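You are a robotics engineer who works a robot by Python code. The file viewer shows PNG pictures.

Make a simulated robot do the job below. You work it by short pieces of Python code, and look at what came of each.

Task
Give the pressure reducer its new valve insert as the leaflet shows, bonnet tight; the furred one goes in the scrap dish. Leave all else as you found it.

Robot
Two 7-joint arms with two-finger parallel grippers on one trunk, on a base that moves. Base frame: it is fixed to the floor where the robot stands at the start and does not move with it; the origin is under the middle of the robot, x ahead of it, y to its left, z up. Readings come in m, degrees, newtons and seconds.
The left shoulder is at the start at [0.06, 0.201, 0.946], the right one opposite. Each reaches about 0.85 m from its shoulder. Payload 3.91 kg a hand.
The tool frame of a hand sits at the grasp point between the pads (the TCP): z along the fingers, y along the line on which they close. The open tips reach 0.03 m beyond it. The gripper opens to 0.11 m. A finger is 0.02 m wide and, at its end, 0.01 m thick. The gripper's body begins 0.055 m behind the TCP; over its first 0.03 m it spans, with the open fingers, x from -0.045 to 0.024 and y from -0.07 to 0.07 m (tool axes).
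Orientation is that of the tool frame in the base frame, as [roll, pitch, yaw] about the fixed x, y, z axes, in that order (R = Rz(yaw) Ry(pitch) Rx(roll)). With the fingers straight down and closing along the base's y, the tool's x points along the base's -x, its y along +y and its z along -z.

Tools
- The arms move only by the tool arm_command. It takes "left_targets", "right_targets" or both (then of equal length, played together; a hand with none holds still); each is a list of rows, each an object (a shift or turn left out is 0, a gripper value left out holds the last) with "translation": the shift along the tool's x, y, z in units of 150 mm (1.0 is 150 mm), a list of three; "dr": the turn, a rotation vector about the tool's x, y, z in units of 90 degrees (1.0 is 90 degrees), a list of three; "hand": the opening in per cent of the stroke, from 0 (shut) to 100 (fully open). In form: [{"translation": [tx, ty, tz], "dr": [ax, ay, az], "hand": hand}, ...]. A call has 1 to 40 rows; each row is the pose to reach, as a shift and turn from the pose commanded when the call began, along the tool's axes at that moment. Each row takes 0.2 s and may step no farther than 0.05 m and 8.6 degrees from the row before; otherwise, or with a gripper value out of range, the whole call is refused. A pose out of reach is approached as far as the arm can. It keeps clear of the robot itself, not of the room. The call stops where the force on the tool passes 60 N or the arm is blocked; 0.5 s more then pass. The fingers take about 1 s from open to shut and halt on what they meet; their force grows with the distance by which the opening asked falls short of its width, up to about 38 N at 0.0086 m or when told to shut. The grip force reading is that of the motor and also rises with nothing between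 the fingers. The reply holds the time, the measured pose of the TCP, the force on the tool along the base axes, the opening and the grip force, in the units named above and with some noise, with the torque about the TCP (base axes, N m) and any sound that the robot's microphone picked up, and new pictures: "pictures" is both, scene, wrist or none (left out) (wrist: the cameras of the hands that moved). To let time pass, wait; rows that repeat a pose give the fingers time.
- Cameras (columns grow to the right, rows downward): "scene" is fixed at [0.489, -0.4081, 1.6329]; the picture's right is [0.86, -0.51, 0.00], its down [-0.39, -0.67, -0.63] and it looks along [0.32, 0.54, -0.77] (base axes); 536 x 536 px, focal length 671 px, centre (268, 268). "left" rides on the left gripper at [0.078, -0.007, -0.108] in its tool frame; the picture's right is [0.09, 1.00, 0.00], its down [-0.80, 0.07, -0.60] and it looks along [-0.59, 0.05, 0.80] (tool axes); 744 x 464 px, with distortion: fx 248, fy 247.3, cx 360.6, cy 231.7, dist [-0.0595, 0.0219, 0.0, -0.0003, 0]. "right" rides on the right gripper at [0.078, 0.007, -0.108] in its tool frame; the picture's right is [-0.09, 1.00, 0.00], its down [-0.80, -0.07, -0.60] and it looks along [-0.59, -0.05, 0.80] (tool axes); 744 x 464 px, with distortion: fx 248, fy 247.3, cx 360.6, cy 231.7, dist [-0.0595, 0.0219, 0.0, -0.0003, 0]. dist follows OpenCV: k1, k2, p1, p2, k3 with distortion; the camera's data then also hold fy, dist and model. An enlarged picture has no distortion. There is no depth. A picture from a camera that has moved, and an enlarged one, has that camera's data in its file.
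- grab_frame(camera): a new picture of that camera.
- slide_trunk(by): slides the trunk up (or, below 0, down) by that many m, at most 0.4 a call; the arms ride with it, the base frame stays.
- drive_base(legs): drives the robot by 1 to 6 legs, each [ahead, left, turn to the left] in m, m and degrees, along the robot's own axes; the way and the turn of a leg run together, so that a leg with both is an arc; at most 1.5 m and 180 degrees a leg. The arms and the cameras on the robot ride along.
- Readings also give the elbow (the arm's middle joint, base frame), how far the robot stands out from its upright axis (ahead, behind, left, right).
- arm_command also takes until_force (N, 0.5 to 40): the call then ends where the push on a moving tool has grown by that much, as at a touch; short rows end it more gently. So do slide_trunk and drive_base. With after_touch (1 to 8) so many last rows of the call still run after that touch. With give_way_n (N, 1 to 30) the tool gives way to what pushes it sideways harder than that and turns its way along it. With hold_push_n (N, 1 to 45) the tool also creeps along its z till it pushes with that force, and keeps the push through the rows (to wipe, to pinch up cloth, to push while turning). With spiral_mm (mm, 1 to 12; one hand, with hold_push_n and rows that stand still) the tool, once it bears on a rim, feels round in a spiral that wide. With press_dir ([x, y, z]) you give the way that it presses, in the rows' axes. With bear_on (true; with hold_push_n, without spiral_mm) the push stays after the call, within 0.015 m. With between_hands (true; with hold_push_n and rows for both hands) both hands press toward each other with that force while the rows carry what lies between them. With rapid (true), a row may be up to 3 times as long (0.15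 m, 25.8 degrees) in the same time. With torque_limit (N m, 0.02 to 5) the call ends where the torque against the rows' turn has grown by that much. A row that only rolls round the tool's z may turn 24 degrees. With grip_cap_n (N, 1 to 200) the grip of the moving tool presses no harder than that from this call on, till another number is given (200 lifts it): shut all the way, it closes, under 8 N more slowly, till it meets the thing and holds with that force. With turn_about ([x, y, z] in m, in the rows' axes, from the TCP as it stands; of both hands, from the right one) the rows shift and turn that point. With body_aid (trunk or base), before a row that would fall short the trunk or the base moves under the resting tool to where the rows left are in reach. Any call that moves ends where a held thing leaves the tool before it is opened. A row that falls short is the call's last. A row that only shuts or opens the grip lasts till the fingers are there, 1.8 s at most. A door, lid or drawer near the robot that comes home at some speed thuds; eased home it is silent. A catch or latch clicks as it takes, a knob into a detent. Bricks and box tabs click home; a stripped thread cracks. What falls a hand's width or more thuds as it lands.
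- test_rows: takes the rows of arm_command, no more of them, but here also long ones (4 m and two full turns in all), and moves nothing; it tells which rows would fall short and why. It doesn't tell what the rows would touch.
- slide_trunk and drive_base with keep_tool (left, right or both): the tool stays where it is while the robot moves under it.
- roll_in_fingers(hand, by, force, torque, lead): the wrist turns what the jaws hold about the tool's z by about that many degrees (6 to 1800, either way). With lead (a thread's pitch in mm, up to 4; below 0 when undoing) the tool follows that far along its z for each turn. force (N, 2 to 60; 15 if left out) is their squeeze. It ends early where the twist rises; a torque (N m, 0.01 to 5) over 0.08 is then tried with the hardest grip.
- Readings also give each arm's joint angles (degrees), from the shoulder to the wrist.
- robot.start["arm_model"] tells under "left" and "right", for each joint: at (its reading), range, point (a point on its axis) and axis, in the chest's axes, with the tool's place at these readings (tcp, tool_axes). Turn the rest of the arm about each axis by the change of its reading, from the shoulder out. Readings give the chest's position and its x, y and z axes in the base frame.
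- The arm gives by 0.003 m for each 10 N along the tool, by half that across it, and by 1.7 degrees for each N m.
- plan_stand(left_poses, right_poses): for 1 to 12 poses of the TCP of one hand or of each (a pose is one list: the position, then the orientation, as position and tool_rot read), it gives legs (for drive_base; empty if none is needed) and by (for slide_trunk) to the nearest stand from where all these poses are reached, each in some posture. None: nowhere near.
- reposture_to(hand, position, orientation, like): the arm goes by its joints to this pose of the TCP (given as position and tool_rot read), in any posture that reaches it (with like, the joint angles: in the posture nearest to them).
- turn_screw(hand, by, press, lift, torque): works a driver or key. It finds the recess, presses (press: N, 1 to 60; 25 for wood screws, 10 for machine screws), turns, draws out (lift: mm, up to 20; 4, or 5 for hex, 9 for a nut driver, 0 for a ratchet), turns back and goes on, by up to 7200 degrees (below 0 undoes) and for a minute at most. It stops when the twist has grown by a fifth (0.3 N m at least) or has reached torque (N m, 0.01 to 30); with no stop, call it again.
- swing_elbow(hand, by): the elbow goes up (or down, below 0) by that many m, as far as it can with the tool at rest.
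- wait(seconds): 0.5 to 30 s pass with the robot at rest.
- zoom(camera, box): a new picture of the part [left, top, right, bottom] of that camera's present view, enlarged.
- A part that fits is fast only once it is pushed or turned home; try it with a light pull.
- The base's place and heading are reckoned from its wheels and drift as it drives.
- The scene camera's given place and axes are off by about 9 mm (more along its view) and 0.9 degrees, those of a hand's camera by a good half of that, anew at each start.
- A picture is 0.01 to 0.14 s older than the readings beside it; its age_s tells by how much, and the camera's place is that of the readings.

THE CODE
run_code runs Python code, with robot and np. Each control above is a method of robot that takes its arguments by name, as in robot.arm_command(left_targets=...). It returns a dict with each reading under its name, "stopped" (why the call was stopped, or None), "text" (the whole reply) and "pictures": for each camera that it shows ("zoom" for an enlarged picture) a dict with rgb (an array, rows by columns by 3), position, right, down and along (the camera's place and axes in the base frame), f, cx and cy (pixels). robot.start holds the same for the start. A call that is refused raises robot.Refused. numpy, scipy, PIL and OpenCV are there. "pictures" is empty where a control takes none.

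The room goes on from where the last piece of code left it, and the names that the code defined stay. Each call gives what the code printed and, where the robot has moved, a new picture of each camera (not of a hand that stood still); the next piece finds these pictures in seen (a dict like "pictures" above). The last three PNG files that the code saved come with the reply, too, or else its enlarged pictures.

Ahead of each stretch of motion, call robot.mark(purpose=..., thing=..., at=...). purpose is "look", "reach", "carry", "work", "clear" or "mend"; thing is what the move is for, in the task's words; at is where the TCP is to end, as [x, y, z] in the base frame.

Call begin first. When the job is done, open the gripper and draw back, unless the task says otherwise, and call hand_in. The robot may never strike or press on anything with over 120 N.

Request:
begin()

```text
The code runs in /workdir/runs/start0.
t: 0.0
left_position: [0.459, 0.1547, 1.1193]
left_tool_rot: [-180.0, -0.1, -180.0]
left_ft_force: [-0.2, 0.6, -0.2]
left_wrist_torque: [0.03, 0.0, -0.03]
left_opening: 0.1099
left_grip_force: 0.1
left_joint angles: [-21.1, 21.4, 4.2, 63.8, -20.1, 102.8, 22.0]
left_elbow: [0.1754, 0.2688, 1.2584]
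right_position: [0.4161, -0.1602, 1.1091]
right_tool_rot: [180.0, 0.0, -180.0]
right_ft_force: [0.0, -1.3, 0.5]
right_wrist_torque: [0.01, -0.02, 0.0]
right_opening: 0.1101
right_grip_force: 0.0
right_joint angles: [-18.2, 13.7, 8.9, 75.9, -20.2, 99.5, 25.3]
right_elbow: [0.1351, -0.2889, 1.2634]
trunk travel left (down, up): [-0.39, 0.2]
robot x, y, heading: [-0.0024, 0.0011, -0.1]
stands out: [0.508, 0.287, 0.342, 0.367]
chest position: [0.0024, -0.0012, 0.9454]
chest axes: [[1.0, 0.0, -0.0017], [0.0, 1.0, 0.0001], [0.0017, -0.0001, 1.0]]
at 0 s; pictures: scene, right, left
```

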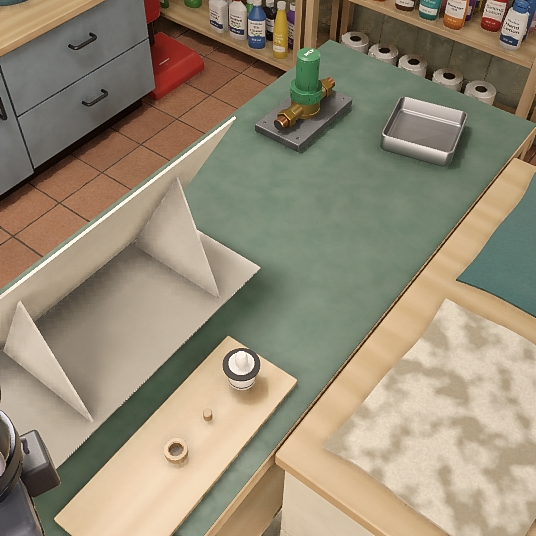

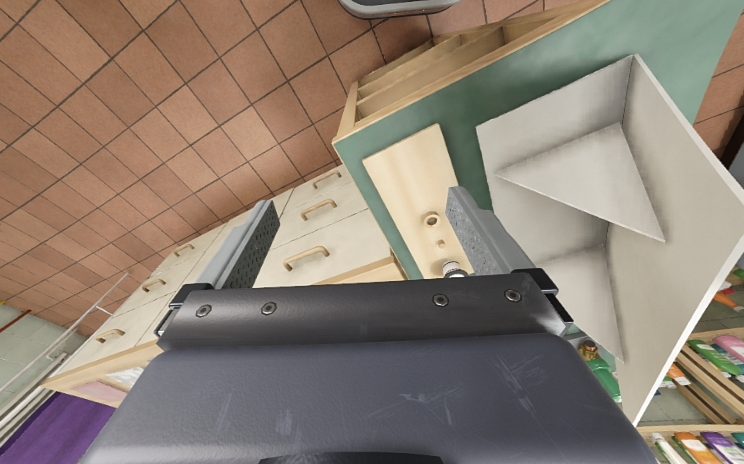

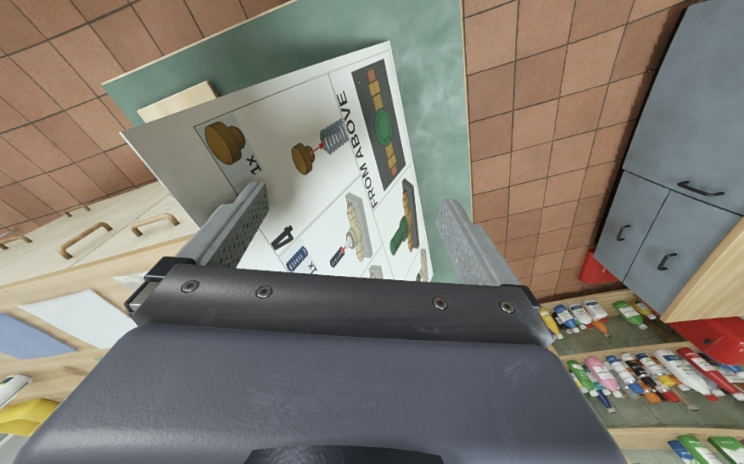

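```python
from PIL import Image
import cv2, json
print({k:v for k,v in robot.start.items() if k not in('pictures','text')})
for c,p in robot.start['pictures'].items():
    print(c,{k:v for k,v in p.items() if k!='rgb'})
def save(p,name):
    Image.fromarray(p['rgb']).save(name)
z1=robot.zoom(camera='scene',box=[245,35,365,155]);save(z1['pictures']['zoom'],'a.png')
z2=robot.zoom(camera='scene',box=[150,330,300,480]);save(z2['pictures']['zoom'],'b.png')
z3=robot.zoom(camera='left',box=[170,30,450,310]);save(z3['pictures']['zoom'],'c.png')
print(z1['text'])
print({k:v for k,v in z3['pictures']['zoom'].items() if k!='rgb'}, z3['pictures']['zoom']['rgb'].shape)
```

```text
{'stopped': None, 't': 0.0, 'left_position': [0.459, 0.1547, 1.1193], 'left_tool_rot': [-180.0, -0.1, -180.0], 'left_ft_force': [-0.2, 0.6, -0.2], 'left_wrist_torque': [0.03, 0.0, -0.03], 'left_opening': 0.1099, 'left_grip_force': 0.1, 'left_joint angles': [-21.1, 21.4, 4.2, 63.8, -20.1, 102.8, 22.0], 'left_elbow': [0.1754, 0.2688, 1.2584], 'right_position': [0.4161, -0.1602, 1.1091], 'right_tool_rot': [180.0, 0.0, -180.0], 'right_ft_force': [0.0, -1.3, 0.5], 'right_wrist_torque': [0.01, -0.02, 0.0], 'right_opening': 0.1101, 'right_grip_force': 0.0, 'right_joint angles': [-18.2, 13.7, 8.9, 75.9, -20.2, 99.5, 25.3], 'right_elbow': [0.1351, -0.2889, 1.2634], 'trunk travel left (down, up)': [-0.39, 0.2], 'robot x, y, heading': [-0.0024, 0.0011, -0.1], 'stands out': [0.508, 0.287, 0.342, 0.367], 'chest position': [0.0024, -0.0012, 0.9454], 'chest axes': [[1.0, 0.0, -0.0017], [0.0, 1.0, 0.0001], [0.0017, -0.0001, 1.0]], 'arm_model': {'left': {'at': [-21.14, 21.45, 4.19, 63.84, -20.15, 102.79, 22.03], 'range': [[-129.0, 129.0], [-84.0, 118.0], [-147.0, 147.0], [2.0, 152.0], [-164.0, 164.0], [-115.0, 115.0], [-172.0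, 172.0]], 'point': [[0.0587, 0.1463, -0.1509], [0.0584, 0.2015, 0.0003], [0.0929, 0.2213, 0.0936], [0.1732, 0.2675, 0.3113], [0.2634, 0.231, 0.3336], [0.4551, 0.1534, 0.381], [0.4552, 0.1534, 0.311]], 'axis': [[-0.0016, 0.343, 0.9394], [0.3611, 0.8762, -0.3193], [-0.3395, -0.1953, -0.9201], [0.4236, 0.8416, -0.335], [-0.9035, 0.3657, -0.2235], [0.3751, 0.927, 0.0008], [-0.0024, 0.0001, 1.0]], 'slides': [False, False, False, False, False, False, False], 'tcp': [0.4556, 0.1533, 0.176], 'tool_axes': [[-1.0, -0.0001, -0.0024], [-0.0001, 1.0, -0.0001], [0.0024, -0.0001, -1.0]]}, 'right': {'at': [-18.25, 13.69, 8.93, 75.85, -20.18, 99.47, 25.32], 'range': [[-129.0, 129.0], [-84.0, 118.0], [-147.0, 147.0], [2.0, 152.0], [-164.0, 164.0], [-115.0, 115.0], [-172.0, 172.0]], 'point': [[0.0587, -0.1462, -0.1509], [0.0584, -0.2014, 0.0003], [0.0811, -0.2281, 0.0955], [0.1339, -0.2904, 0.3175], [0.2229, -0.2483, 0.3342], [0.412, -0.1589, 0.3695], [0.4122, -0.1589, 0.2995]], 'axis': [[0.0016, 0.3429, -0.9394], [-0.3137, 0.8921, 0.3251], [0.2233, -0.2635, 0.9385], [-0.4532, 0.8244, 0.3392], [0.8914, 0.4214, 0.1667], [-0.4272, 0.9041, -0.001], [0.0024, 0.0, -1.0]], 'slides': [False, False, False, False, False, False, False], 'tcp': [0.4125, -0.1589, 0.1645], 'tool_axes': [[-1.0, 0.0004, -0.0024], [0.0004, 1.0, 0.0], [0.0024, 0.0, -1.0]]}}}
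scene {'position': array([ 0.489 , -0.4081,  1.6329]), 'right': array([ 0.8606, -0.5093,  0.    ]), 'down': array([-0.3942, -0.6661, -0.6331]), 'along': array([ 0.3224,  0.5449, -0.774 ]), 'f': 670.9, 'cx': 268.0, 'cy': 268.0, 'age_s': 0.024}
right {'position': array([ 0.3383, -0.1524,  1.2175]), 'right': array([ 0.0873,  0.9962, -0.0012]), 'down': array([ 0.8014, -0.0695,  0.5941]), 'along': array([ 0.5917, -0.0528, -0.8044]), 'f': 248.0, 'cx': 360.6, 'cy': 231.7, 'fy': 247.3, 'dist': array([-0.0595,  0.0219,  0.    , -0.0003,  0.    ]), 'model': 'radial', 'age_s': 0.015}
left {'position': array([0.3803, 0.1457, 1.229 ]), 'right': array([-8.610e-02,  9.963e-01,  2.000e-04]), 'down': array([0.8016, 0.0691, 0.5939]), 'along': array([ 0.5917,  0.0513, -0.8046]), 'f': 248.0, 'cx': 360.6, 'cy': 231.7, 'fy': 247.3, 'dist': array([-0.0595,  0.0219,  0.    , -0.0003,  0.    ]), 'model': 'radial', 'age_s': 0.022}
4.47 times; it has an f, cx and cy of its own
{'position': array([0.3803, 0.1457, 1.229 ]), 'right': array([-8.610e-02,  9.963e-01,  2.000e-04]), 'down': array([0.8016, 0.0691, 0.5939]), 'along': array([ 0.5917,  0.0513, -0.8046]), 'f': 392.6, 'cx': 455.5, 'cy': 333.4, 'age_s': 0.022} (462, 744, 3)
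at 0 s; pictures: a.png, b.png, c.png
```

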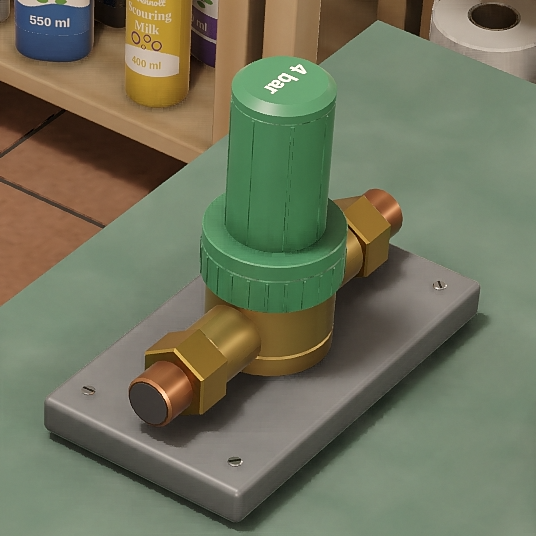

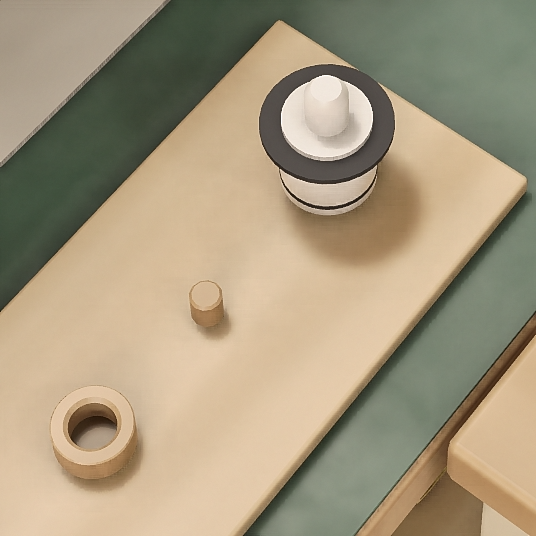

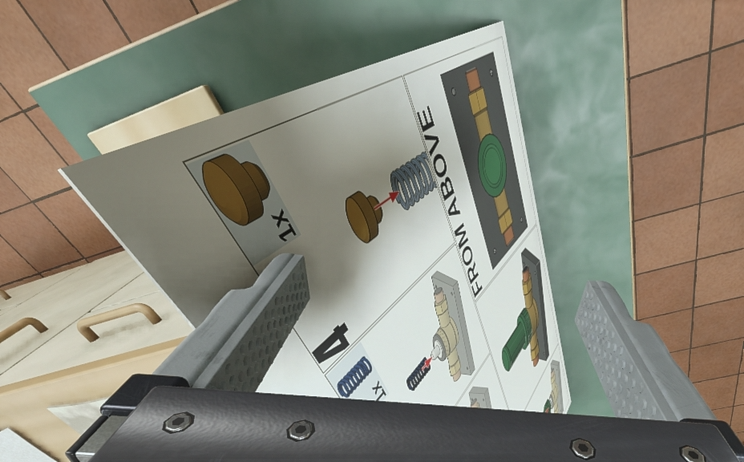

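```python
from scipy.spatial.transform import Rotation as Rot
def ray(p,u,v):
    if 'dist' in p and p.get('dist') is not None:
        K=np.array([[p['f'],0,p['cx']],[0,p.get('fy',p['f']),p['cy']],[0,0,1]])
        xy=cv2.undistortPointsIter(np.array([[[u,v]]],float),K,np.array(p['dist'],float),None,None,(3,100,1e-9))[0,0]
    else:
        xy=np.array([(u-p['cx'])/p['f'],(v-p['cy'])/p.get('fy',p['f'])])
    d=np.array(p['right'])*xy[0]+np.array(p['down'])*xy[1]+np.array(p['along'])
    return np.array(p['position'],float),d/np.linalg.norm(d)
def onz(p,u,v,z):
    o,d=ray(p,u,v); return o+d*(z-o[2])/d[2]
def tri(*rs):
    A=np.zeros((3,3));b=np.zeros(3)
    for o,d in rs:
        M=np.eye(3)-np.outer(d,d);A+=M;b+=M@o
    x=np.linalg.solve(A,b)
    return x,[float(np.linalg.norm(np.cross(x-o,d))) for o,d in rs]
def proj(p,X):
    X=np.atleast_2d(X)-np.array(p['position'])
    x=X@np.array(p['right']);y=X@np.array(p['down']);z=X@np.array(p['along'])
    x=x/z;y=y/z
    if p.get('dist') is not None:
        k1,k2,p1,p2,k3=p['dist'];r2=x*x+y*y
        s=1+k1*r2+k2*r2*r2+k3*r2**3
        x,y=x*s+2*p1*x*y+p2*(r2+2*x*x),y*s+p1*(r2+2*y*y)+2*p2*x*y
    return np.c_[x*p['f']+p['cx'],y*p.get('fy',p['f'])+p['cy']]
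np.set_printoptions(precision=4,suppress=True)
P0=robot.start['pictures'];S0=P0['scene'];R0=P0['right'];L0=P0['left']
print('ring',tri(ray(S0,176,449),ray(R0,431,218)))
print('peg',tri(ray(S0,207.5,413),ray(R0,441,243)))
print('board corner',tri(ray(S0,55,518),ray(R0,438,124)))
print('stand corner',tri(ray(S0,235,118),ray(R0,636,425)))
print('gusset near',tri(ray(S0,93,421),ray(R0,494,175)))
print('gusset top',tri(ray(S0,21,301),ray(R0,665,241)))
print('table corner',tri(ray(L0,102,84),ray(R0,333,142)))
z=robot.zoom(camera='right',box=[330,90,550,310]);save(z['pictures']['zoom'],'a.png');zr=z['pictures']['zoom']
z=robot.zoom(camera='right',box=[480,20,744,464]);save(z['pictures']['zoom'],'b.png')
z=robot.zoom(camera='left',box=[260,150,450,300]);save(z['pictures']['zoom'],'c.png')
```

```text
ring (array([ 0.5677, -0.0594,  0.8799]), [0.001864250121052438, 0.0018642501210525543])
peg (array([ 0.621 , -0.0379,  0.8819]), [0.001600352176337216, 0.001600352176337173])
board corner (array([ 0.4184, -0.0649,  0.8859]), [0.00414673093403672, 0.004146730934036697])
stand corner (array([0.7964, 0.1978, 1.1044]), [0.003778601733764033, 0.003778601733764325])
gusset near (array([0.4957, 0.0225, 0.8871]), [0.0030924053142882034, 0.003092405314288207])
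gusset top (array([0.4796, 0.0828, 1.067 ]), [0.0006753866552287671, 0.0006753866552285298])
table corner (array([ 0.4418, -0.2025,  0.8481]), [0.0008835411961188471, 0.000883541196118795])
at 0 s; pictures: a.png, b.png, c.png
```

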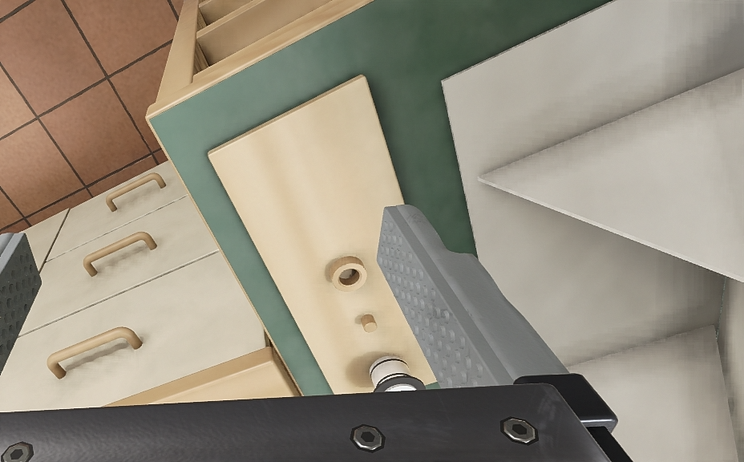

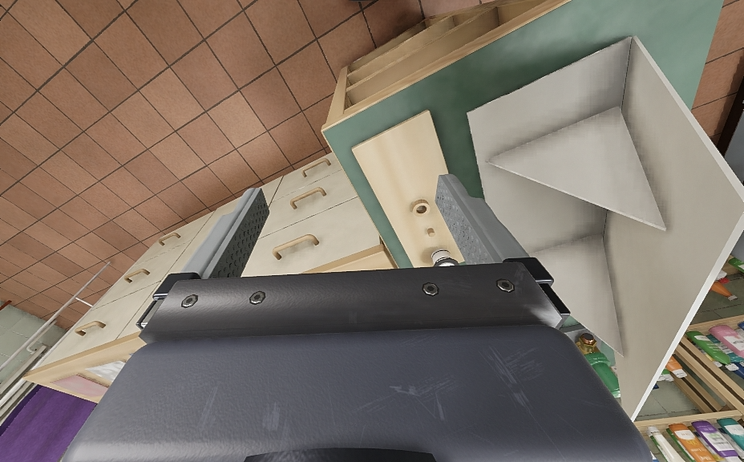

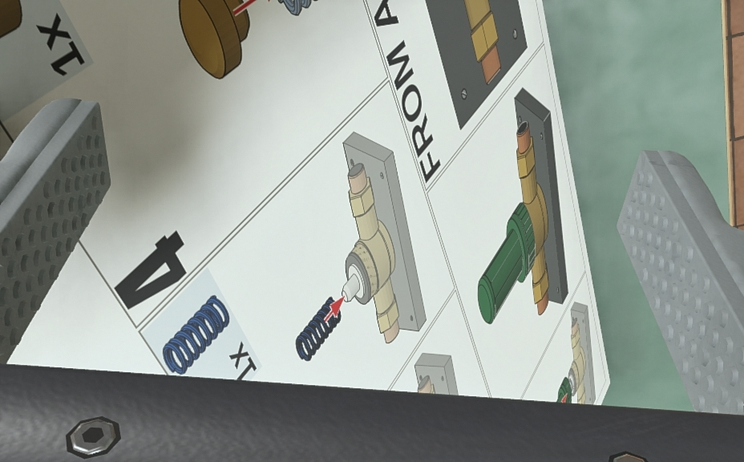

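```python
ZT=0.86
for n,(u,v) in dict(tfl=(330,40),tfr=(536,125),tl=(175,155),tl2=(0,288),tr=(277,450),tr2=(515,155),plate1=(255,131),plate2=(298,152),plate3=(352,107),red=(306,113),dish1=(381,147),dish2=(450,168),dish3=(466,125),ins=(241,382),b1=(228,338),b2=(297,384)).items():
    print(n,onz(S0,u,v,ZT))
for n,(u,v) in dict(c=(333,142),e=(610,0),r=(408,278),l=(744,15),l2=(694,125)).items(): print('R',n,onz(R0,u,v,ZT))
for n,(u,v) in dict(c=(102,84),e=(296,0),l=(463,0),l2=(472,220)).items(): print('L',n,onz(L0,u,v,ZT))
def top(p,z,xr,yr,res):
    xs=np.arange(xr[1],xr[0],-res);ys=np.arange(yr[1],yr[0],-res)
    X,Y=np.meshgrid(xs,ys,indexing='ij')
    Pw=np.c_[X.ravel(),Y.ravel(),np.full(X.size,z)]
    uv=proj(p,Pw).astype(np.float32)
    rel=Pw-p['position'];dd=rel@p['along']
    uv[(dd/np.linalg.norm(rel,axis=1))<0.4]=-1
    return cv2.remap(p['rgb'],uv[:,0].reshape(X.shape),uv[:,1].reshape(X.shape),cv2.INTER_LINEAR)
def grid(im,xr,yr,res,step):
    im=im.copy()
    for x in np.arange(np.ceil(xr[0]/step)*step,xr[1],step):
        r=int((xr[1]-x)/res);cv2.line(im,(0,r),(im.shape[1],r),(255,255,0),1);cv2.putText(im,'%.2f'%x,(0,r-2),0,0.35,(255,255,255))
    for y in np.arange(np.ceil(yr[0]/step)*step,yr[1],step):
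        c=int((yr[1]-y)/res);cv2.line(im,(c,0),(c,im.shape[0]),(255,255,0),1);cv2.putText(im,'%.2f'%y,(c+1,10),0,0.35,(255,255,255))
    return im
xr=(-0.1,1.7);yr=(-0.6,1.0)
Image.fromarray(np.hstack([grid(top(p,ZT,xr,yr,0.003),xr,yr,0.003,0.2) for p in (S0,L0,R0)])).save('a.png')
xr=(-0.6,3);yr=(-1,2.6)
Image.fromarray(np.hstack([grid(top(p,0,xr,yr,0.006),xr,yr,0.006,0.5) for p in (S0,L0,R0)])).save('b.png')
```

```text
tfl [1.2302 0.5935 0.86  ]
tfr [1.3963 0.1766 0.86  ]
tl [0.8011 0.4347 0.86  ]
tl2 [0.4567 0.302  0.86  ]
tr [ 0.6745 -0.116   0.86  ]
tr2 [1.3062 0.1357 0.86  ]
plate1 [0.952 0.42  0.86 ]
plate2 [0.988  0.3331 0.86  ]
plate3 [1.141  0.3883 0.86  ]
red [1.0581 0.4168 0.86  ]
dish1 [1.1197 0.2704 0.86  ]
dish2 [1.188  0.1674 0.86  ]
dish3 [1.2877 0.2408 0.86  ]
ins [ 0.6826 -0.0116  0.86  ]
b1 [0.7006 0.0572 0.86  ]
b2 [ 0.744  -0.0514  0.86  ]
R c [ 0.4394 -0.2011  0.86  ]
R e [0.3142 0.1194 0.86  ]
R r [ 0.73   -0.0877  0.86  ]
R l [0.348  0.2596 0.86  ]
R l2 [0.4574 0.3012 0.86  ]
L c [ 0.4391 -0.1913  0.86  ]
L e [0.3361 0.0696 0.86  ]
L l [0.3197 0.2557 0.86  ]
L l2 [0.6081 0.3676 0.86  ]
at 0 s; pictures: a.png, b.png
```

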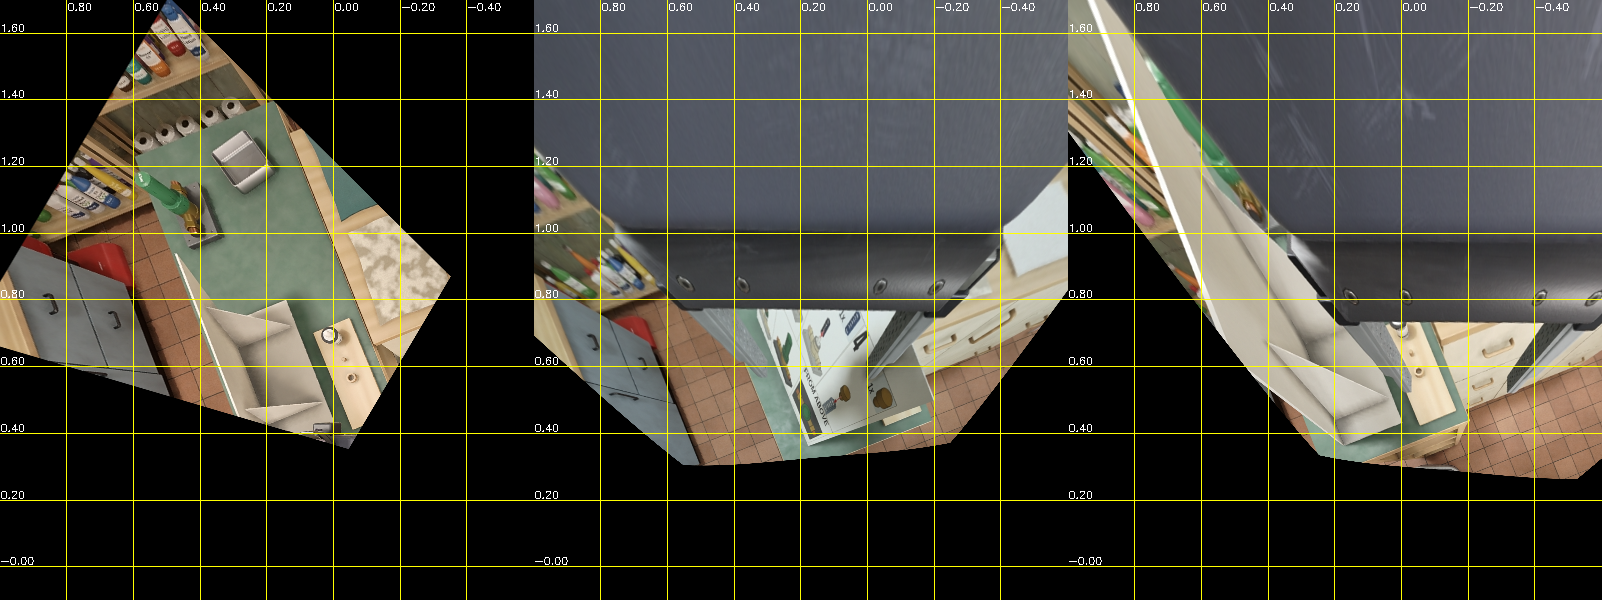

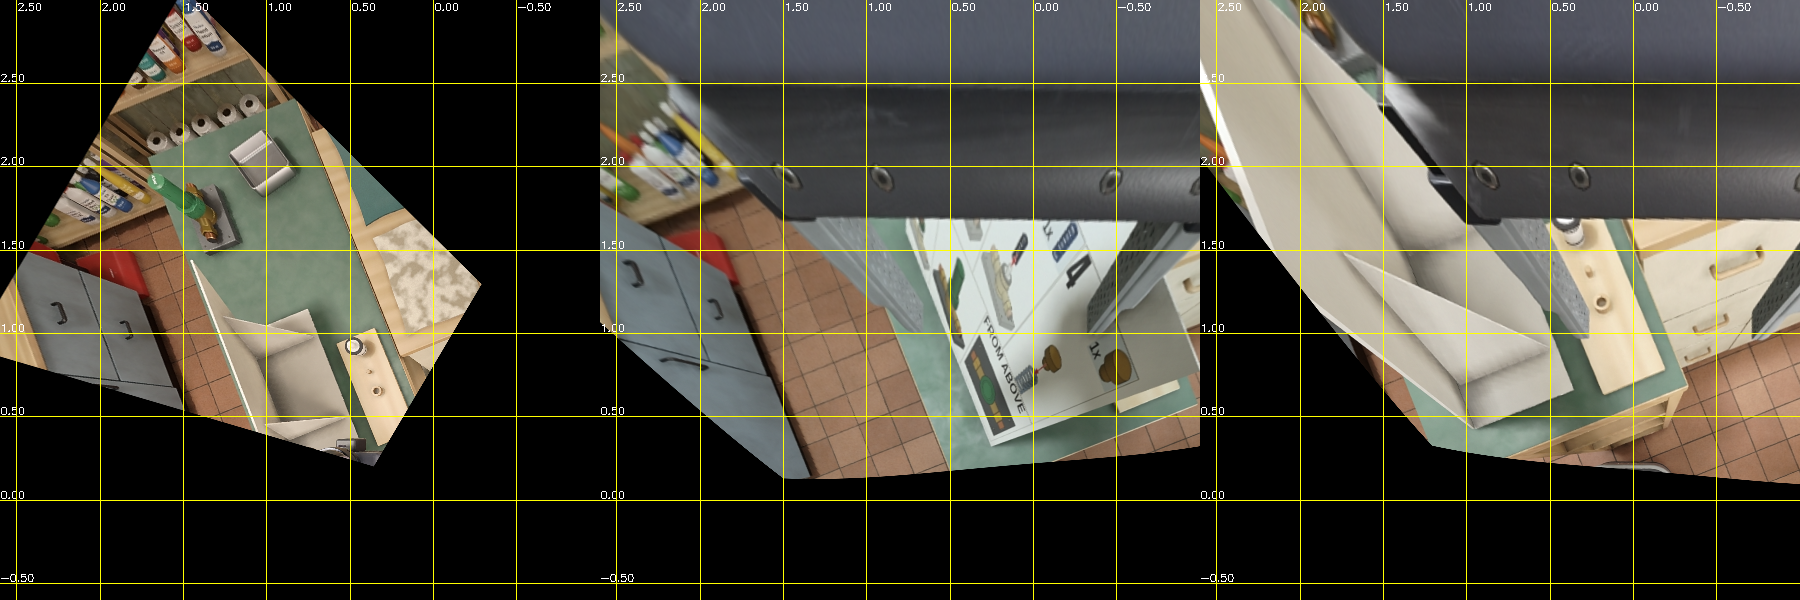

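```python
TH=np.radians(21.3);U=np.array([np.cos(TH),np.sin(TH),0]);V=np.array([-np.sin(TH),np.cos(TH),0]);Z=np.array([0,0,1.])
def uv(p): return np.array([p@U,p@V,p[2]])
def W(u,v,z): return u*U+v*V+z*Z
tl=tri(ray(L0,121,133),ray(R0,744,190))
print('leaf bottom near',[uv(tri(ray(L0,390,41),ray(R0,636,55))[0])], 'top far',uv(np.array([0.7964,0.1978,1.1044])))
print(uv(onz(L0,390,41,0.865)))
def zoom(cam,box): return robot.zoom(camera=cam,box=[int(b) for b in box])['pictures']['zoom']
FZ={}
FZ['r1']=zoom('right',[205,180,329,258]);FZ['r2']=zoom('right',[410,170,534,248])
FZ['l1']=zoom('left',[190,165,314,243]);FZ['l2']=zoom('left',[400,180,524,258])
Image.fromarray(np.vstack([np.hstack([FZ['r1']['rgb'],FZ['r2']['rgb']]),np.hstack([FZ['l1']['rgb'],FZ['l2']['rgb']])])).save('a.png')
for k,p in FZ.items(): print(k,p['f'],p['cx'],p['cy'],p['rgb'].shape)
zi=zoom('scene',[197,324,286,413]);save(zi,'b.png');print(zi['f'],zi['cx'],zi['cy'])
zred=zoom('scene',[255,42,359,146]);save(zred,'c.png');print(zred['f'],zred['cx'],zred['cy'])
```

```text
leaf bottom near [array([0.4059, 0.0349, 0.8564])] top far [ 0.8138 -0.105   1.1044]
[0.4047 0.0348 0.865 ]
r1 1432.7 922.8 306.2 (462, 744, 3)
r2 1423.6 -282.1 365.3 (462, 744, 3)
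l1 1426.6 1010.2 395.0 (462, 744, 3)
l2 1428.1 -224.1 306.2 (462, 744, 3)
4040.7 427.6 -337.3
3457.9 67.0 1164.8
at 0 s; pictures: a.png, b.png, c.png
```

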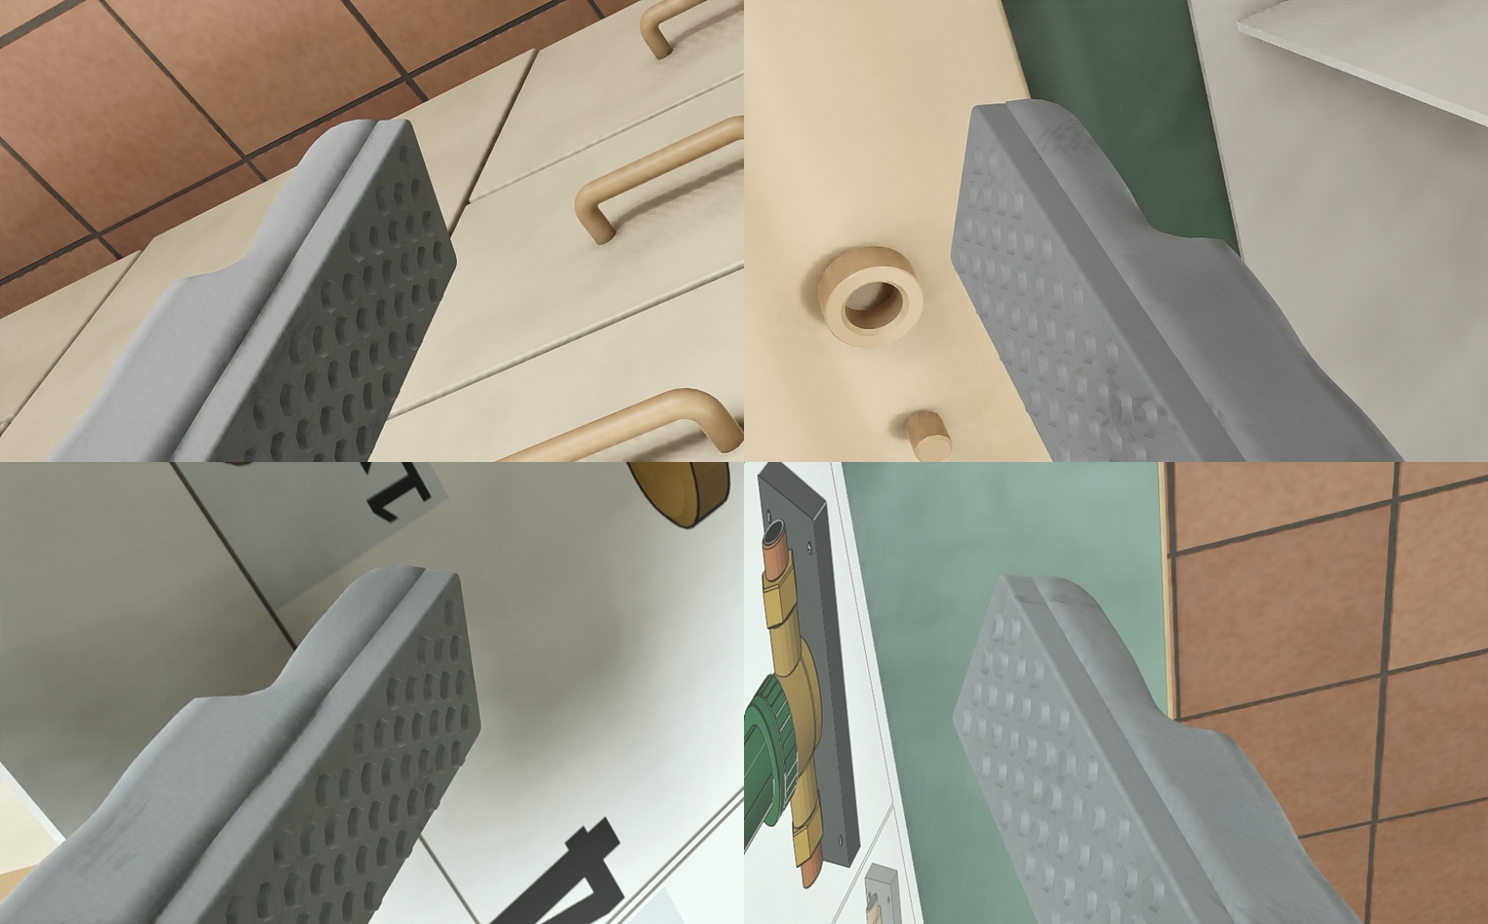

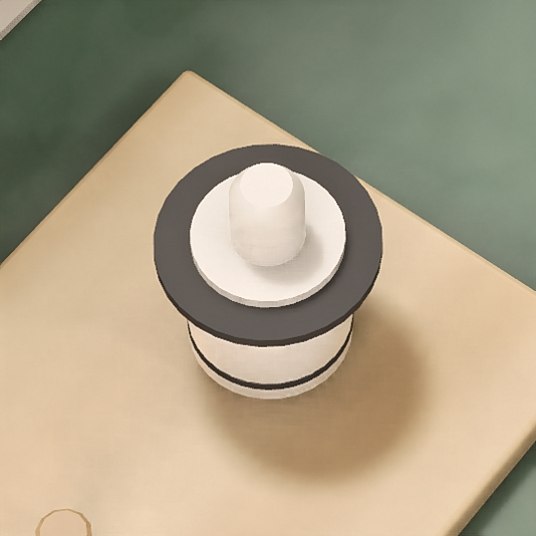

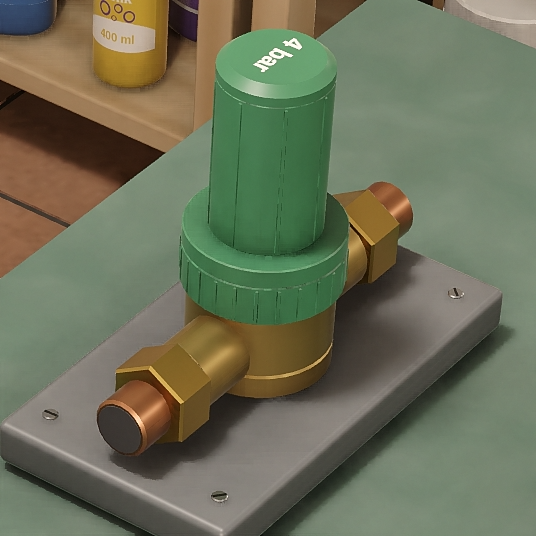

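```python
from scipy.optimize import least_squares
def RM(rpy): return Rot.from_euler('xyz',rpy,degrees=True).as_matrix()
def pose(r,h): return np.array(r[h+'_position']),RM(r[h+'_tool_rot'])
st=robot.start
HE={}
for h,p in(('left',L0),('right',R0)):
    t,R=pose(st,h)
    HE[h]=(R.T@(p['position']-t),R.T@np.c_[p['right'],p['down'],p['along']]);print(h,HE[h])
tips={'r1':[(410,120),(457,263)],'r2':[(973-744,105),(951-744,260)],'l1':[(459,573-462),(481,727-462)],'l2':[(1001-744,576-462),(953-744,719-462)]}
for k,pts in tips.items():
    h='left' if k[0]=='l' else 'right';t,R=pose(st,h);y=-0.055 if k[1]=='1' else 0.055
    for q in pts:
        o,d=ray(FZ[k],*q);o=R.T@(o-t);d=R.T@d
        print(k,o+d*(y-o[1])/d[1])
# insert size
b=onz(zi,270,328,0.872);print('base',b,uv(b))
def hz(p,u,v,xy):
    o,d=ray(p,u,v);s=((np.array(xy[:2])-o[:2])@d[:2])/(d[:2]@d[:2]);return o+s*d
for n,q,w in(('dia',(268,242),229),('disc',(268,233),155),('stemtop',(266,184),52),('stembase',(268,233),76),('body',(270,328),165)):
    X=hz(zi,*q,b);print(n,X,w*((X-zi['position'])@zi['along'])/zi['f'])
b=onz(zred,260,351,0.875);print('red',b,uv(b))
for n,q,w in(('top',(277,57),96),('topcyl',(276,72),122),('collar top',(265,226),167),('collar bot',(263,274),167),('body',(260,351),148)):
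    X=hz(zred,*q,b);print(n,X,w*((X-zi['position'])@zi['along'])/zred['f'])
```

```text
left (array([ 0.0789, -0.009 , -0.1096]), array([[ 0.0861, -0.8006, -0.5931],
       [ 0.9963,  0.0691,  0.0513],
       [-0.    , -0.5953,  0.8036]]))
right (array([ 0.0778,  0.0078, -0.1084]), array([[-0.0873, -0.8014, -0.5917],
       [ 0.9962, -0.0695, -0.0528],
       [ 0.0012, -0.5941,  0.8044]]))
r1 [ 0.0062 -0.055   0.0298]
r1 [-0.0126 -0.055   0.0294]
r2 [0.007  0.055  0.0274]
r2 [-0.0123  0.055   0.0276]
l1 [ 0.0171 -0.055   0.0125]
l1 [ 0.0006 -0.055   0.012 ]
l2 [0.0016 0.055  0.0402]
l2 [-0.0194  0.055   0.0407]
base [ 0.683  -0.0138  0.872 ] [ 0.6313 -0.261   0.872 ]
dia [ 0.6836 -0.0141  0.9072] 0.047554384585965837
disc [ 0.6837 -0.0141  0.9108] 0.03208213706958938
stemtop [ 0.6838 -0.0142  0.9298] 0.010573915855545537
stembase [ 0.6837 -0.0141  0.9108] 0.01573059624057286
body [ 0.683  -0.0138  0.872 ] 0.0353762714559885
red [1.0507 0.4083 0.875 ] [ 1.1272 -0.0013  0.875 ]
top [1.0511 0.408  0.992 ] 0.0311484305169675
topcyl [1.051  0.4081 0.9865] 0.03973605954181961
collar top [1.0502 0.4086 0.927 ] 0.05661987820119018
collar bot [1.0504 0.4085 0.9074] 0.05734986827715798
body [1.0507 0.4083 0.875 ] 0.05189814081262538
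at 0 s; pictures: none, as the robot has not moved
```

```python
for i in range(3):
    g=robot.grab_frame(camera='left');p=g['pictures']['left'];print([k for k in g],p['position'],p['along'],p['right'])
AM=st['arm_model']
def fk(h,q):
    m=AM[h];R=np.eye(3);t=np.zeros(3);pts=[]
    for i in range(7):
        a=np.array(m['axis'][i]);a/=np.linalg.norm(a);p=np.array(m['point'][i])
        pts.append(R@p+t)
        Ri=Rot.from_rotvec(a*np.radians(q[i]-m['at'][i])).as_matrix()
        t=R@(p-Ri@p)+t;R=R@Ri
    return R@np.array(m['tcp'])+t,R@np.array(m['tool_axes']).T,np.array(pts)
def ik(h,p,R,q0):
    rg=np.array(AM[h]['range'])
    def f(q):
        t,Rq,_=fk(h,q);return np.r_[(t-p)*1000,Rot.from_matrix(Rq.T@R).as_rotvec()*300,(q-q0)*0.01]
    s=least_squares(f,np.clip(q0,rg[:,0]+3.1,rg[:,1]-3.1),bounds=(rg[:,0]+3,rg[:,1]-3))
    return s.x,np.linalg.norm(s.fun[:6])
def Rdown(head,tilt=0):
    # fingers down, tool -x pointing along heading (deg); tilt swings the fingers toward the heading
    return Rot.from_euler('z',head,degrees=True).as_matrix()@Rot.from_euler('y',-tilt,degrees=True).as_matrix()@np.diag([-1.,1,-1])
for dz in(0,0.1,0.15):
  for hd in (0,21.3):
    ch=np.array([0.0024,-0.0012,0.9454+dz])
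    q,e=ik('right',np.array([0.683,-0.014,0.943])-ch,Rdown(hd),np.array(AM['right']['at']))
    print(dz,hd,q.round(0),round(e,2),[uv(x+ch).round(3) for x in fk('right',q)[2][[1,3,5]]])
def pl(p,R): return [float(x) for x in p]+[float(x) for x in Rot.from_matrix(R).as_euler('xyz',degrees=True)]
print(robot.plan_stand(right_poses=[pl([0.683,-0.014,0.943],Rdown(21))])['text'])
print(robot.plan_stand(right_poses=[pl(W(1.13,0,0.96),Rdown(-68.7))],left_poses=[pl(W(1.13,0,0.96),Rdown(-68.7)),pl(W(1.2,-0.2,0.94),Rdown(-68.7))])['text'])
print(robot.plan_stand(right_poses=[pl(W(1.13,0,0.96),Rdown(-68.7)),pl([0.683,-0.014,0.943],Rdown(-68.7))])['text'])
```

```text
['stopped', 'text', 'taken', 'pictures'] [0.3803 0.1457 1.229 ] [ 0.5917  0.0513 -0.8046] [-0.0861  0.9963  0.0002]
['stopped', 'text', 'taken', 'pictures'] [0.3803 0.1457 1.229 ] [ 0.5917  0.0513 -0.8046] [-0.0861  0.9963  0.0002]
['stopped', 'text', 'taken', 'pictures'] [0.3803 0.1457 1.229 ] [ 0.5917  0.0513 -0.8046] [-0.0861  0.9963  0.0002]
0 0 [-21.  77.   9.   5. -28. 102.  18.] 26.36 [array([-0.017, -0.211,  0.946]), array([ 0.3  , -0.242,  1.059]), array([ 0.6  , -0.259,  1.141])]
0 21.3 [-21.  77.   9.   5. -28. 102.  -3.] 26.36 [array([-0.017, -0.211,  0.946]), array([ 0.3  , -0.242,  1.059]), array([ 0.6  , -0.259,  1.141])]
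0.1 0 [-19.  85.   6.   5. -25.  96.  18.] 7.28 [array([-0.017, -0.211,  1.046]), array([ 0.313, -0.243,  1.111]), array([ 0.623, -0.26 ,  1.147])]
0.1 21.3 [-19.  85.   7.   5. -26.  96.  -3.] 7.28 [array([-0.017, -0.211,  1.046]), array([ 0.313, -0.243,  1.111]), array([ 0.623, -0.26 ,  1.147])]
0.15 0 [-17.  89.   5.   5. -24.  92.  18.] 2.39 [array([-0.017, -0.211,  1.096]), array([ 0.317, -0.243,  1.136]), array([ 0.628, -0.261,  1.148])]
0.15 21.3 [-17.  89.   6.   5. -25.  92.  -3.] 2.39 [array([-0.017, -0.211,  1.096]), array([ 0.317, -0.243,  1.136]), array([ 0.628, -0.261,  1.148])]
legs: [[0.0, 0.0, 60.0]]
by: 0.0
legs: [[0.75, 0.675, 0.0], [0.0, 0.0, -60.0]]
by: 0.2
legs: [[0.525, 0.6, 0.0]]
by: 0.0
at 0 s; pictures: scene
```

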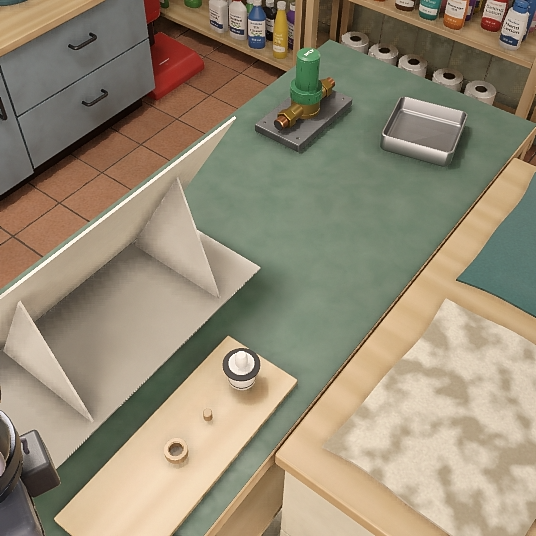

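```python
def ikw(h,p,R,base,dz,q0=None):
    Rb=Rot.from_euler('z',base[2],degrees=True).as_matrix();ch=np.array([base[0],base[1],0.9454+dz])
    q,e=ik(h,Rb.T@(p-ch),Rb.T@R,np.array(AM[h]['at']) if q0 is None else q0)
    return q.round(0),round(e,1),[uv(Rb@x+ch).round(2) for x in fk(h,q)[2][[3,5]]]
for dz in(0.08,0.14,0.2):
    print('dz',dz)
    print(' ins',ikw('right',np.array([0.683,-0.014,0.943]),Rdown(21.3),[0,0,21.3],dz))
    print(' ins up',ikw('right',np.array([0.683,-0.014,1.05]),Rdown(21.3),[0,0,21.3],dz))
    B=list(W(1.06,0.44,0)[:2])+[-68.7]
    for n,h,p in(('red','left',W(1.13,0,0.96)),('redup','left',W(1.13,0,1.11)),('dish','left',W(1.2,-0.2,0.94)),('park','left',W(0.97,-0.05,0.9)),('park2','left',W(1.29,0.0,0.9)),('redR','right',W(1.13,0,0.96))):
        print(' ',n,ikw(h,p,Rdown(-68.7),B,dz))
```

```text
dz 0.08
 ins (array([  4.,  53.,   5.,  50., -25.,  78.,   5.]), np.float64(0.0), [array([ 0.33, -0.29,  1.21]), array([ 0.63, -0.26,  1.15])])
 ins up (array([ -1.,  51.,   5.,  35., -24.,  95.,   2.]), np.float64(0.0), [array([ 0.32, -0.27,  1.23]), array([ 0.63, -0.26,  1.25])])
  red (array([-22.,  32.,   3.,  98., -23.,  61.,  38.]), np.float64(0.0), [array([1.3 , 0.22, 1.32]), array([1.13, 0.  , 1.17])])
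  redup (array([-26.,  25.,   6.,  80., -19.,  86.,  35.]), np.float64(0.0), [array([1.31, 0.26, 1.34]), array([1.13, 0.  , 1.32])])
  dish (array([ -9.,  59.,   3.,  47., -22.,  79.,  15.]), np.float64(0.0), [array([1.28, 0.1 , 1.2 ]), array([ 1.2 , -0.2 ,  1.15])])
  park (array([-33.,  59.,   3.,  72., -21.,  63.,  47.]), np.float64(0.0), [array([1.17, 0.14, 1.25]), array([ 0.97, -0.05,  1.11])])
  park2 (array([ -2.,  28.,  -2., 106., -25.,  49.,  17.]), np.float64(0.0), [array([1.36, 0.23, 1.31]), array([1.29, 0.  , 1.11])])
  redR (array([-33.,  47.,   8.,  83., -23.,  66.,  52.]), np.float64(0.0), [array([0.91, 0.18, 1.29]), array([1.13, 0.  , 1.17])])
dz 0.14
 ins (array([  6.,  56.,   5.,  54., -26.,  71.,   6.]), np.float64(0.0), [array([ 0.34, -0.29,  1.25]), array([ 0.63, -0.26,  1.15])])
 ins up (array([  2.,  51.,   5.,  45., -24.,  85.,   4.]), np.float64(0.0), [array([ 0.32, -0.28,  1.28]), array([ 0.63, -0.26,  1.26])])
  red (array([-21.,  38.,   1., 102., -25.,  51.,  39.]), np.float64(0.0), [array([1.28, 0.19, 1.36]), array([1.13, 0.  , 1.17])])
  redup (array([-24.,  26.,   5.,  89., -20.,  76.,  36.]), np.float64(0.0), [array([1.31, 0.25, 1.39]), array([1.13, 0.  , 1.32])])
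  dish (array([ -7.,  63.,   2.,  51., -23.,  71.,  16.]), np.float64(0.0), [array([1.28, 0.08, 1.24]), array([ 1.2 , -0.2 ,  1.15])])
  park (array([-32.,  64.,   2.,  73., -22.,  56.,  48.]), np.float64(0.0), [array([1.16, 0.12, 1.28]), array([ 0.97, -0.05,  1.11])])
  park2 (array([  0.,  35.,  -3., 108., -29.,  40.,  20.]), np.float64(0.0), [array([1.36, 0.19, 1.35]), array([1.29, 0.  , 1.11])])
  redR (array([-33.,  51.,   6.,  86., -24.,  58.,  53.]), np.float64(0.0), [array([0.92, 0.16, 1.33]), array([1.13, 0.  , 1.17])])
dz 0.2
 ins (array([  8.,  61.,   4.,  55., -27.,  64.,   7.]), np.float64(0.0), [array([ 0.35, -0.29,  1.28]), array([ 0.63, -0.26,  1.15])])
 ins up (array([  4.,  54.,   5.,  51., -25.,  76.,   5.]), np.float64(0.0), [array([ 0.33, -0.29,  1.33]), array([ 0.63, -0.26,  1.26])])
  red (array([-20.,  45.,  -2., 103., -27.,  42.,  41.]), np.float64(0.0), [array([1.27, 0.16, 1.4 ]), array([1.13, 0.  , 1.17])])
  redup (array([-23.,  30.,   4.,  95., -22.,  66.,  37.]), np.float64(0.0), [array([1.3 , 0.23, 1.44]), array([1.13, 0.  , 1.32])])
  dish (array([ -5.,  67.,   2.,  52., -24.,  65.,  17.]), np.float64(0.0), [array([1.28, 0.07, 1.28]), array([ 1.2 , -0.2 ,  1.15])])
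  park (array([-31.,  71.,   0.,  73., -23.,  49.,  48.]), np.float64(0.0), [array([1.15, 0.11, 1.31]), array([ 0.97, -0.05,  1.11])])
  park2 (array([  2.,  44.,  -6., 108., -33.,  31.,  23.]), np.float64(0.0), [array([1.35, 0.15, 1.37]), array([1.29, 0.  , 1.11])])
  redR (array([-32.,  58.,   3.,  88., -26.,  49.,  54.]), np.float64(0.0), [array([0.94, 0.14, 1.37]), array([1.13, 0.  , 1.17])])
at 0 s; pictures: none, as the robot has not moved
```

```python
robot.mark(purpose='reach',thing='new valve insert',at=[0.683,-0.014,0.943])
r=robot.slide_trunk(by=0.12);print(r['stopped'],r['left_position'],r['right_position'])
r=robot.drive_base(legs=[[0,0,21.3]]);print(r['text'])
```

```text
None [0.4605, 0.1527, 1.2392] [0.4159, -0.1597, 1.2272]
t: 3.7
left_position: [0.3688, 0.3135, 1.2395]
left_tool_rot: [180.0, -0.2, -158.1]
left_ft_force: [1.1, -0.3, -0.5]
left_wrist_torque: [0.02, 0.0, 0.01]
left_opening: 0.1099
left_grip_force: 0.1
left_joint angles: [-21.3, 21.5, 3.9, 63.8, -20.0, 102.8, 21.9]
left_elbow: [0.0641, 0.3115, 1.3769]
right_position: [0.4462, 0.0074, 1.2292]
right_tool_rot: [180.0, -0.1, -158.1]
right_ft_force: [0.1, 0.5, 0.0]
right_wrist_torque: [0.01, -0.02, -0.03]
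right_opening: 0.1101
right_grip_force: 0.0
right_joint angles: [-18.1, 13.7, 9.1, 76.0, -20.2, 99.4, 25.3]
right_elbow: [0.2343, -0.22, 1.3848]
trunk travel left (down, up): [-0.51, 0.08]
robot x, y, heading: [-0.0006, -0.0009, 21.8]
stands out: [0.509, 0.287, 0.342, 0.367]
chest position: [0.0019, 0.0011, 1.066]
chest axes: [[0.9278, 0.3732, -0.0017], [-0.3732, 0.9278, 0.0001], [0.0016, 0.0005, 1.0]]
at 4 s; pictures: scene, right, left
```

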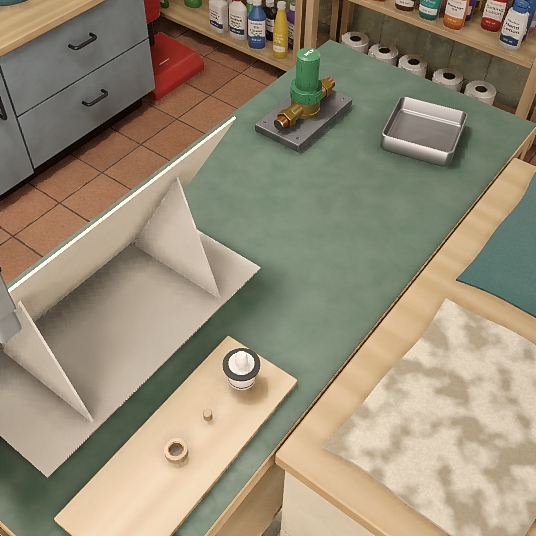

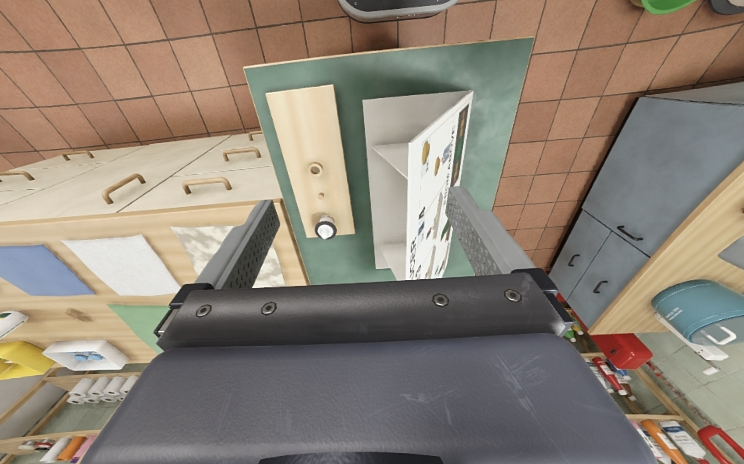

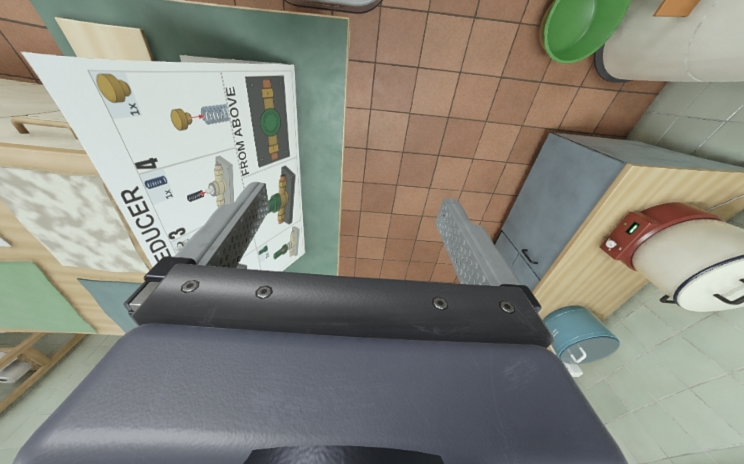

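```python
L1=seen['left'];R1=seen['right']
Image.fromarray(np.hstack([grid(top(p,0,(-0.8,2),(-0.4,2),0.005),(-0.8,2),(-0.4,2),0.005,0.25) for p in (L1,R1)])).save('a.png')
for n,q,z in(('bowl',(541,40),0.05),('bowl',(565,64),0.12),('cab corner',(549,132),0.0),('cab corner',(549,132),0.08),('cab front',(502,230),0.08),('cabtop',(625,164),0.88),('cabtop',(545,290),0.88),('basef',(355,13),0.1),('basef',(382,0),0.1)):
    print(n,uv(onz(L1,*q,z)))
print('cab corner',tri(ray(L1,549,132),ray(R1,639,97)),uv(tri(ray(L1,549,132),ray(R1,639,97))[0]))
def camR(h):
    s=1 if h=='left' else -1;a=np.radians(5)*s;b=np.radians(36.48)
    r_=np.array([np.sin(a),np.cos(a),0]);al=np.array([-np.sin(b)*np.cos(a),np.sin(b)*np.sin(a),np.cos(b)])
    return np.c_[r_,np.cross(al,r_),al]
CT={'left':np.array([0.0777,-0.0068,-0.1083]),'right':np.array([0.0777,0.0068,-0.1083])}
def tcp_of(p,h):
    Rc=Rot.from_matrix(np.c_[p['right'],p['down'],p['along']]).as_matrix();R=Rc@camR(h).T
    return np.array(p['position'])-R@CT[h],R
def cur(h): return tcp_of(robot.grab_frame(camera=h)['pictures'][h],h)
def vcam(h,t,R):
    Rc=R@camR(h);d=dict(L1);d.update(position=t+R@CT[h],right=Rc[:,0],down=Rc[:,1],along=Rc[:,2]);return d
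print(camR('left'),pl(*cur('left')),pl(*cur('right')))
mask=np.zeros((464,744),np.uint8)
cv2.fillPoly(mask,[np.array([(0,464),(120,305),(150,262),(175,252),(225,200),(252,180),(270,180),(270,215),(240,265),(455,278),(434,222),(442,195),(460,197),(490,235),(520,282),(540,290),(560,350),(670,464)])],1)
dist=cv2.distanceTransform(np.pad(1-mask,1),cv2.DIST_L2,3)[1:-1,1:-1]
pts=np.array([W(u,0.035-0.14*s,0.862+0.242*s) for u in np.linspace(0.62,0.81,8) for s in np.linspace(0.03,0.97,10)])
t0,Rl0=cur('left');res=[]
for du in(0,0.05,0.1):
 for dv in(0,-0.05,-0.1):
  for hd in range(22,-90,-15):
   for ti in range(0,50,5):
    t=t0+du*U+dv*V;R=Rdown(hd,ti);q=proj(vcam('left',t,R),pts)
    if (q<0).any() or (q[:,0]>743).any() or (q[:,1]>463).any(): continue
    m=dist[q[:,1].astype(int),q[:,0].astype(int)].min()
    if m>3: res.append((round(np.hypot(du,dv)*300+np.degrees(Rot.from_matrix(Rl0.T@R).magnitude())),du,dv,hd,ti,m,cv2.contourArea(cv2.convexHull(q.astype(np.float32)))))
for x in sorted(res)[:12]:print(x)
zr1=zoom('right',[262,175,386,253]);save(zr1,'b.png')
```

```text
bowl [0.2472 0.9081 0.05  ]
bowl [0.3196 1.0114 0.12  ]
cab corner [0.6092 1.186  0.    ]
cab corner [0.5957 1.1246 0.08  ]
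cab front [1.2078 1.1473 0.08  ]
cabtop [0.5022 0.7011 0.88  ]
cabtop [0.8847 0.7476 0.88  ]
basef [0.2497 0.1155 0.1   ]
basef [0.2016 0.214  0.1   ]
cab corner (array([0.1414, 1.2773, 0.0619]), [0.0030244613493317107, 0.0030244613493316482]) [0.5957 1.1387 0.0619]
[[ 0.0872 -0.801  -0.5923]
 [ 0.9962  0.0701  0.0518]
 [ 0.     -0.5945  0.8041]] [0.3695489915407177, 0.31402320910539944, 1.2414451111631994, -179.9612054666637, -0.11098769685698902, -158.03465309504477] [0.44546108249592975, 0.007845056694605614, 1.2271685813231512, -179.989861011904, -0.1718957696245549, -158.167591247471]
(40, 0, 0, 22, 40, np.float32(7.8015), 11936.811419252888)
(50, 0.05, 0, 22, 35, np.float32(8.595), 15581.681202511187)
(51, 0, 0, -23, 25, np.float32(7.64), 7900.445928743924)
(54, 0, -0.05, -8, 25, np.float32(10.505), 7686.559596871841)
(54, 0, 0, -23, 30, np.float32(22.92), 8183.604728842271)
(54, 0, 0, -8, 45, np.float32(14.648), 9758.822594718717)
(55, 0.1, 0, 22, 25, np.float32(9.1708), 18841.863482093177)
(56, 0, 0, -23, 35, np.float32(39.155014), 8608.661886681803)
(57, 0, -0.05, -8, 30, np.float32(20.055), 7987.458706639125)
(59, 0, -0.1, 7, 25, np.float32(6.685), 7037.553568352363)
(60, 0, 0, -23, 40, np.float32(42.02), 9205.779904869501)
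(61, 0, -0.05, -8, 35, np.float32(20.055), 8431.001941384631)
at 4 s; pictures: a.png, b.png
```

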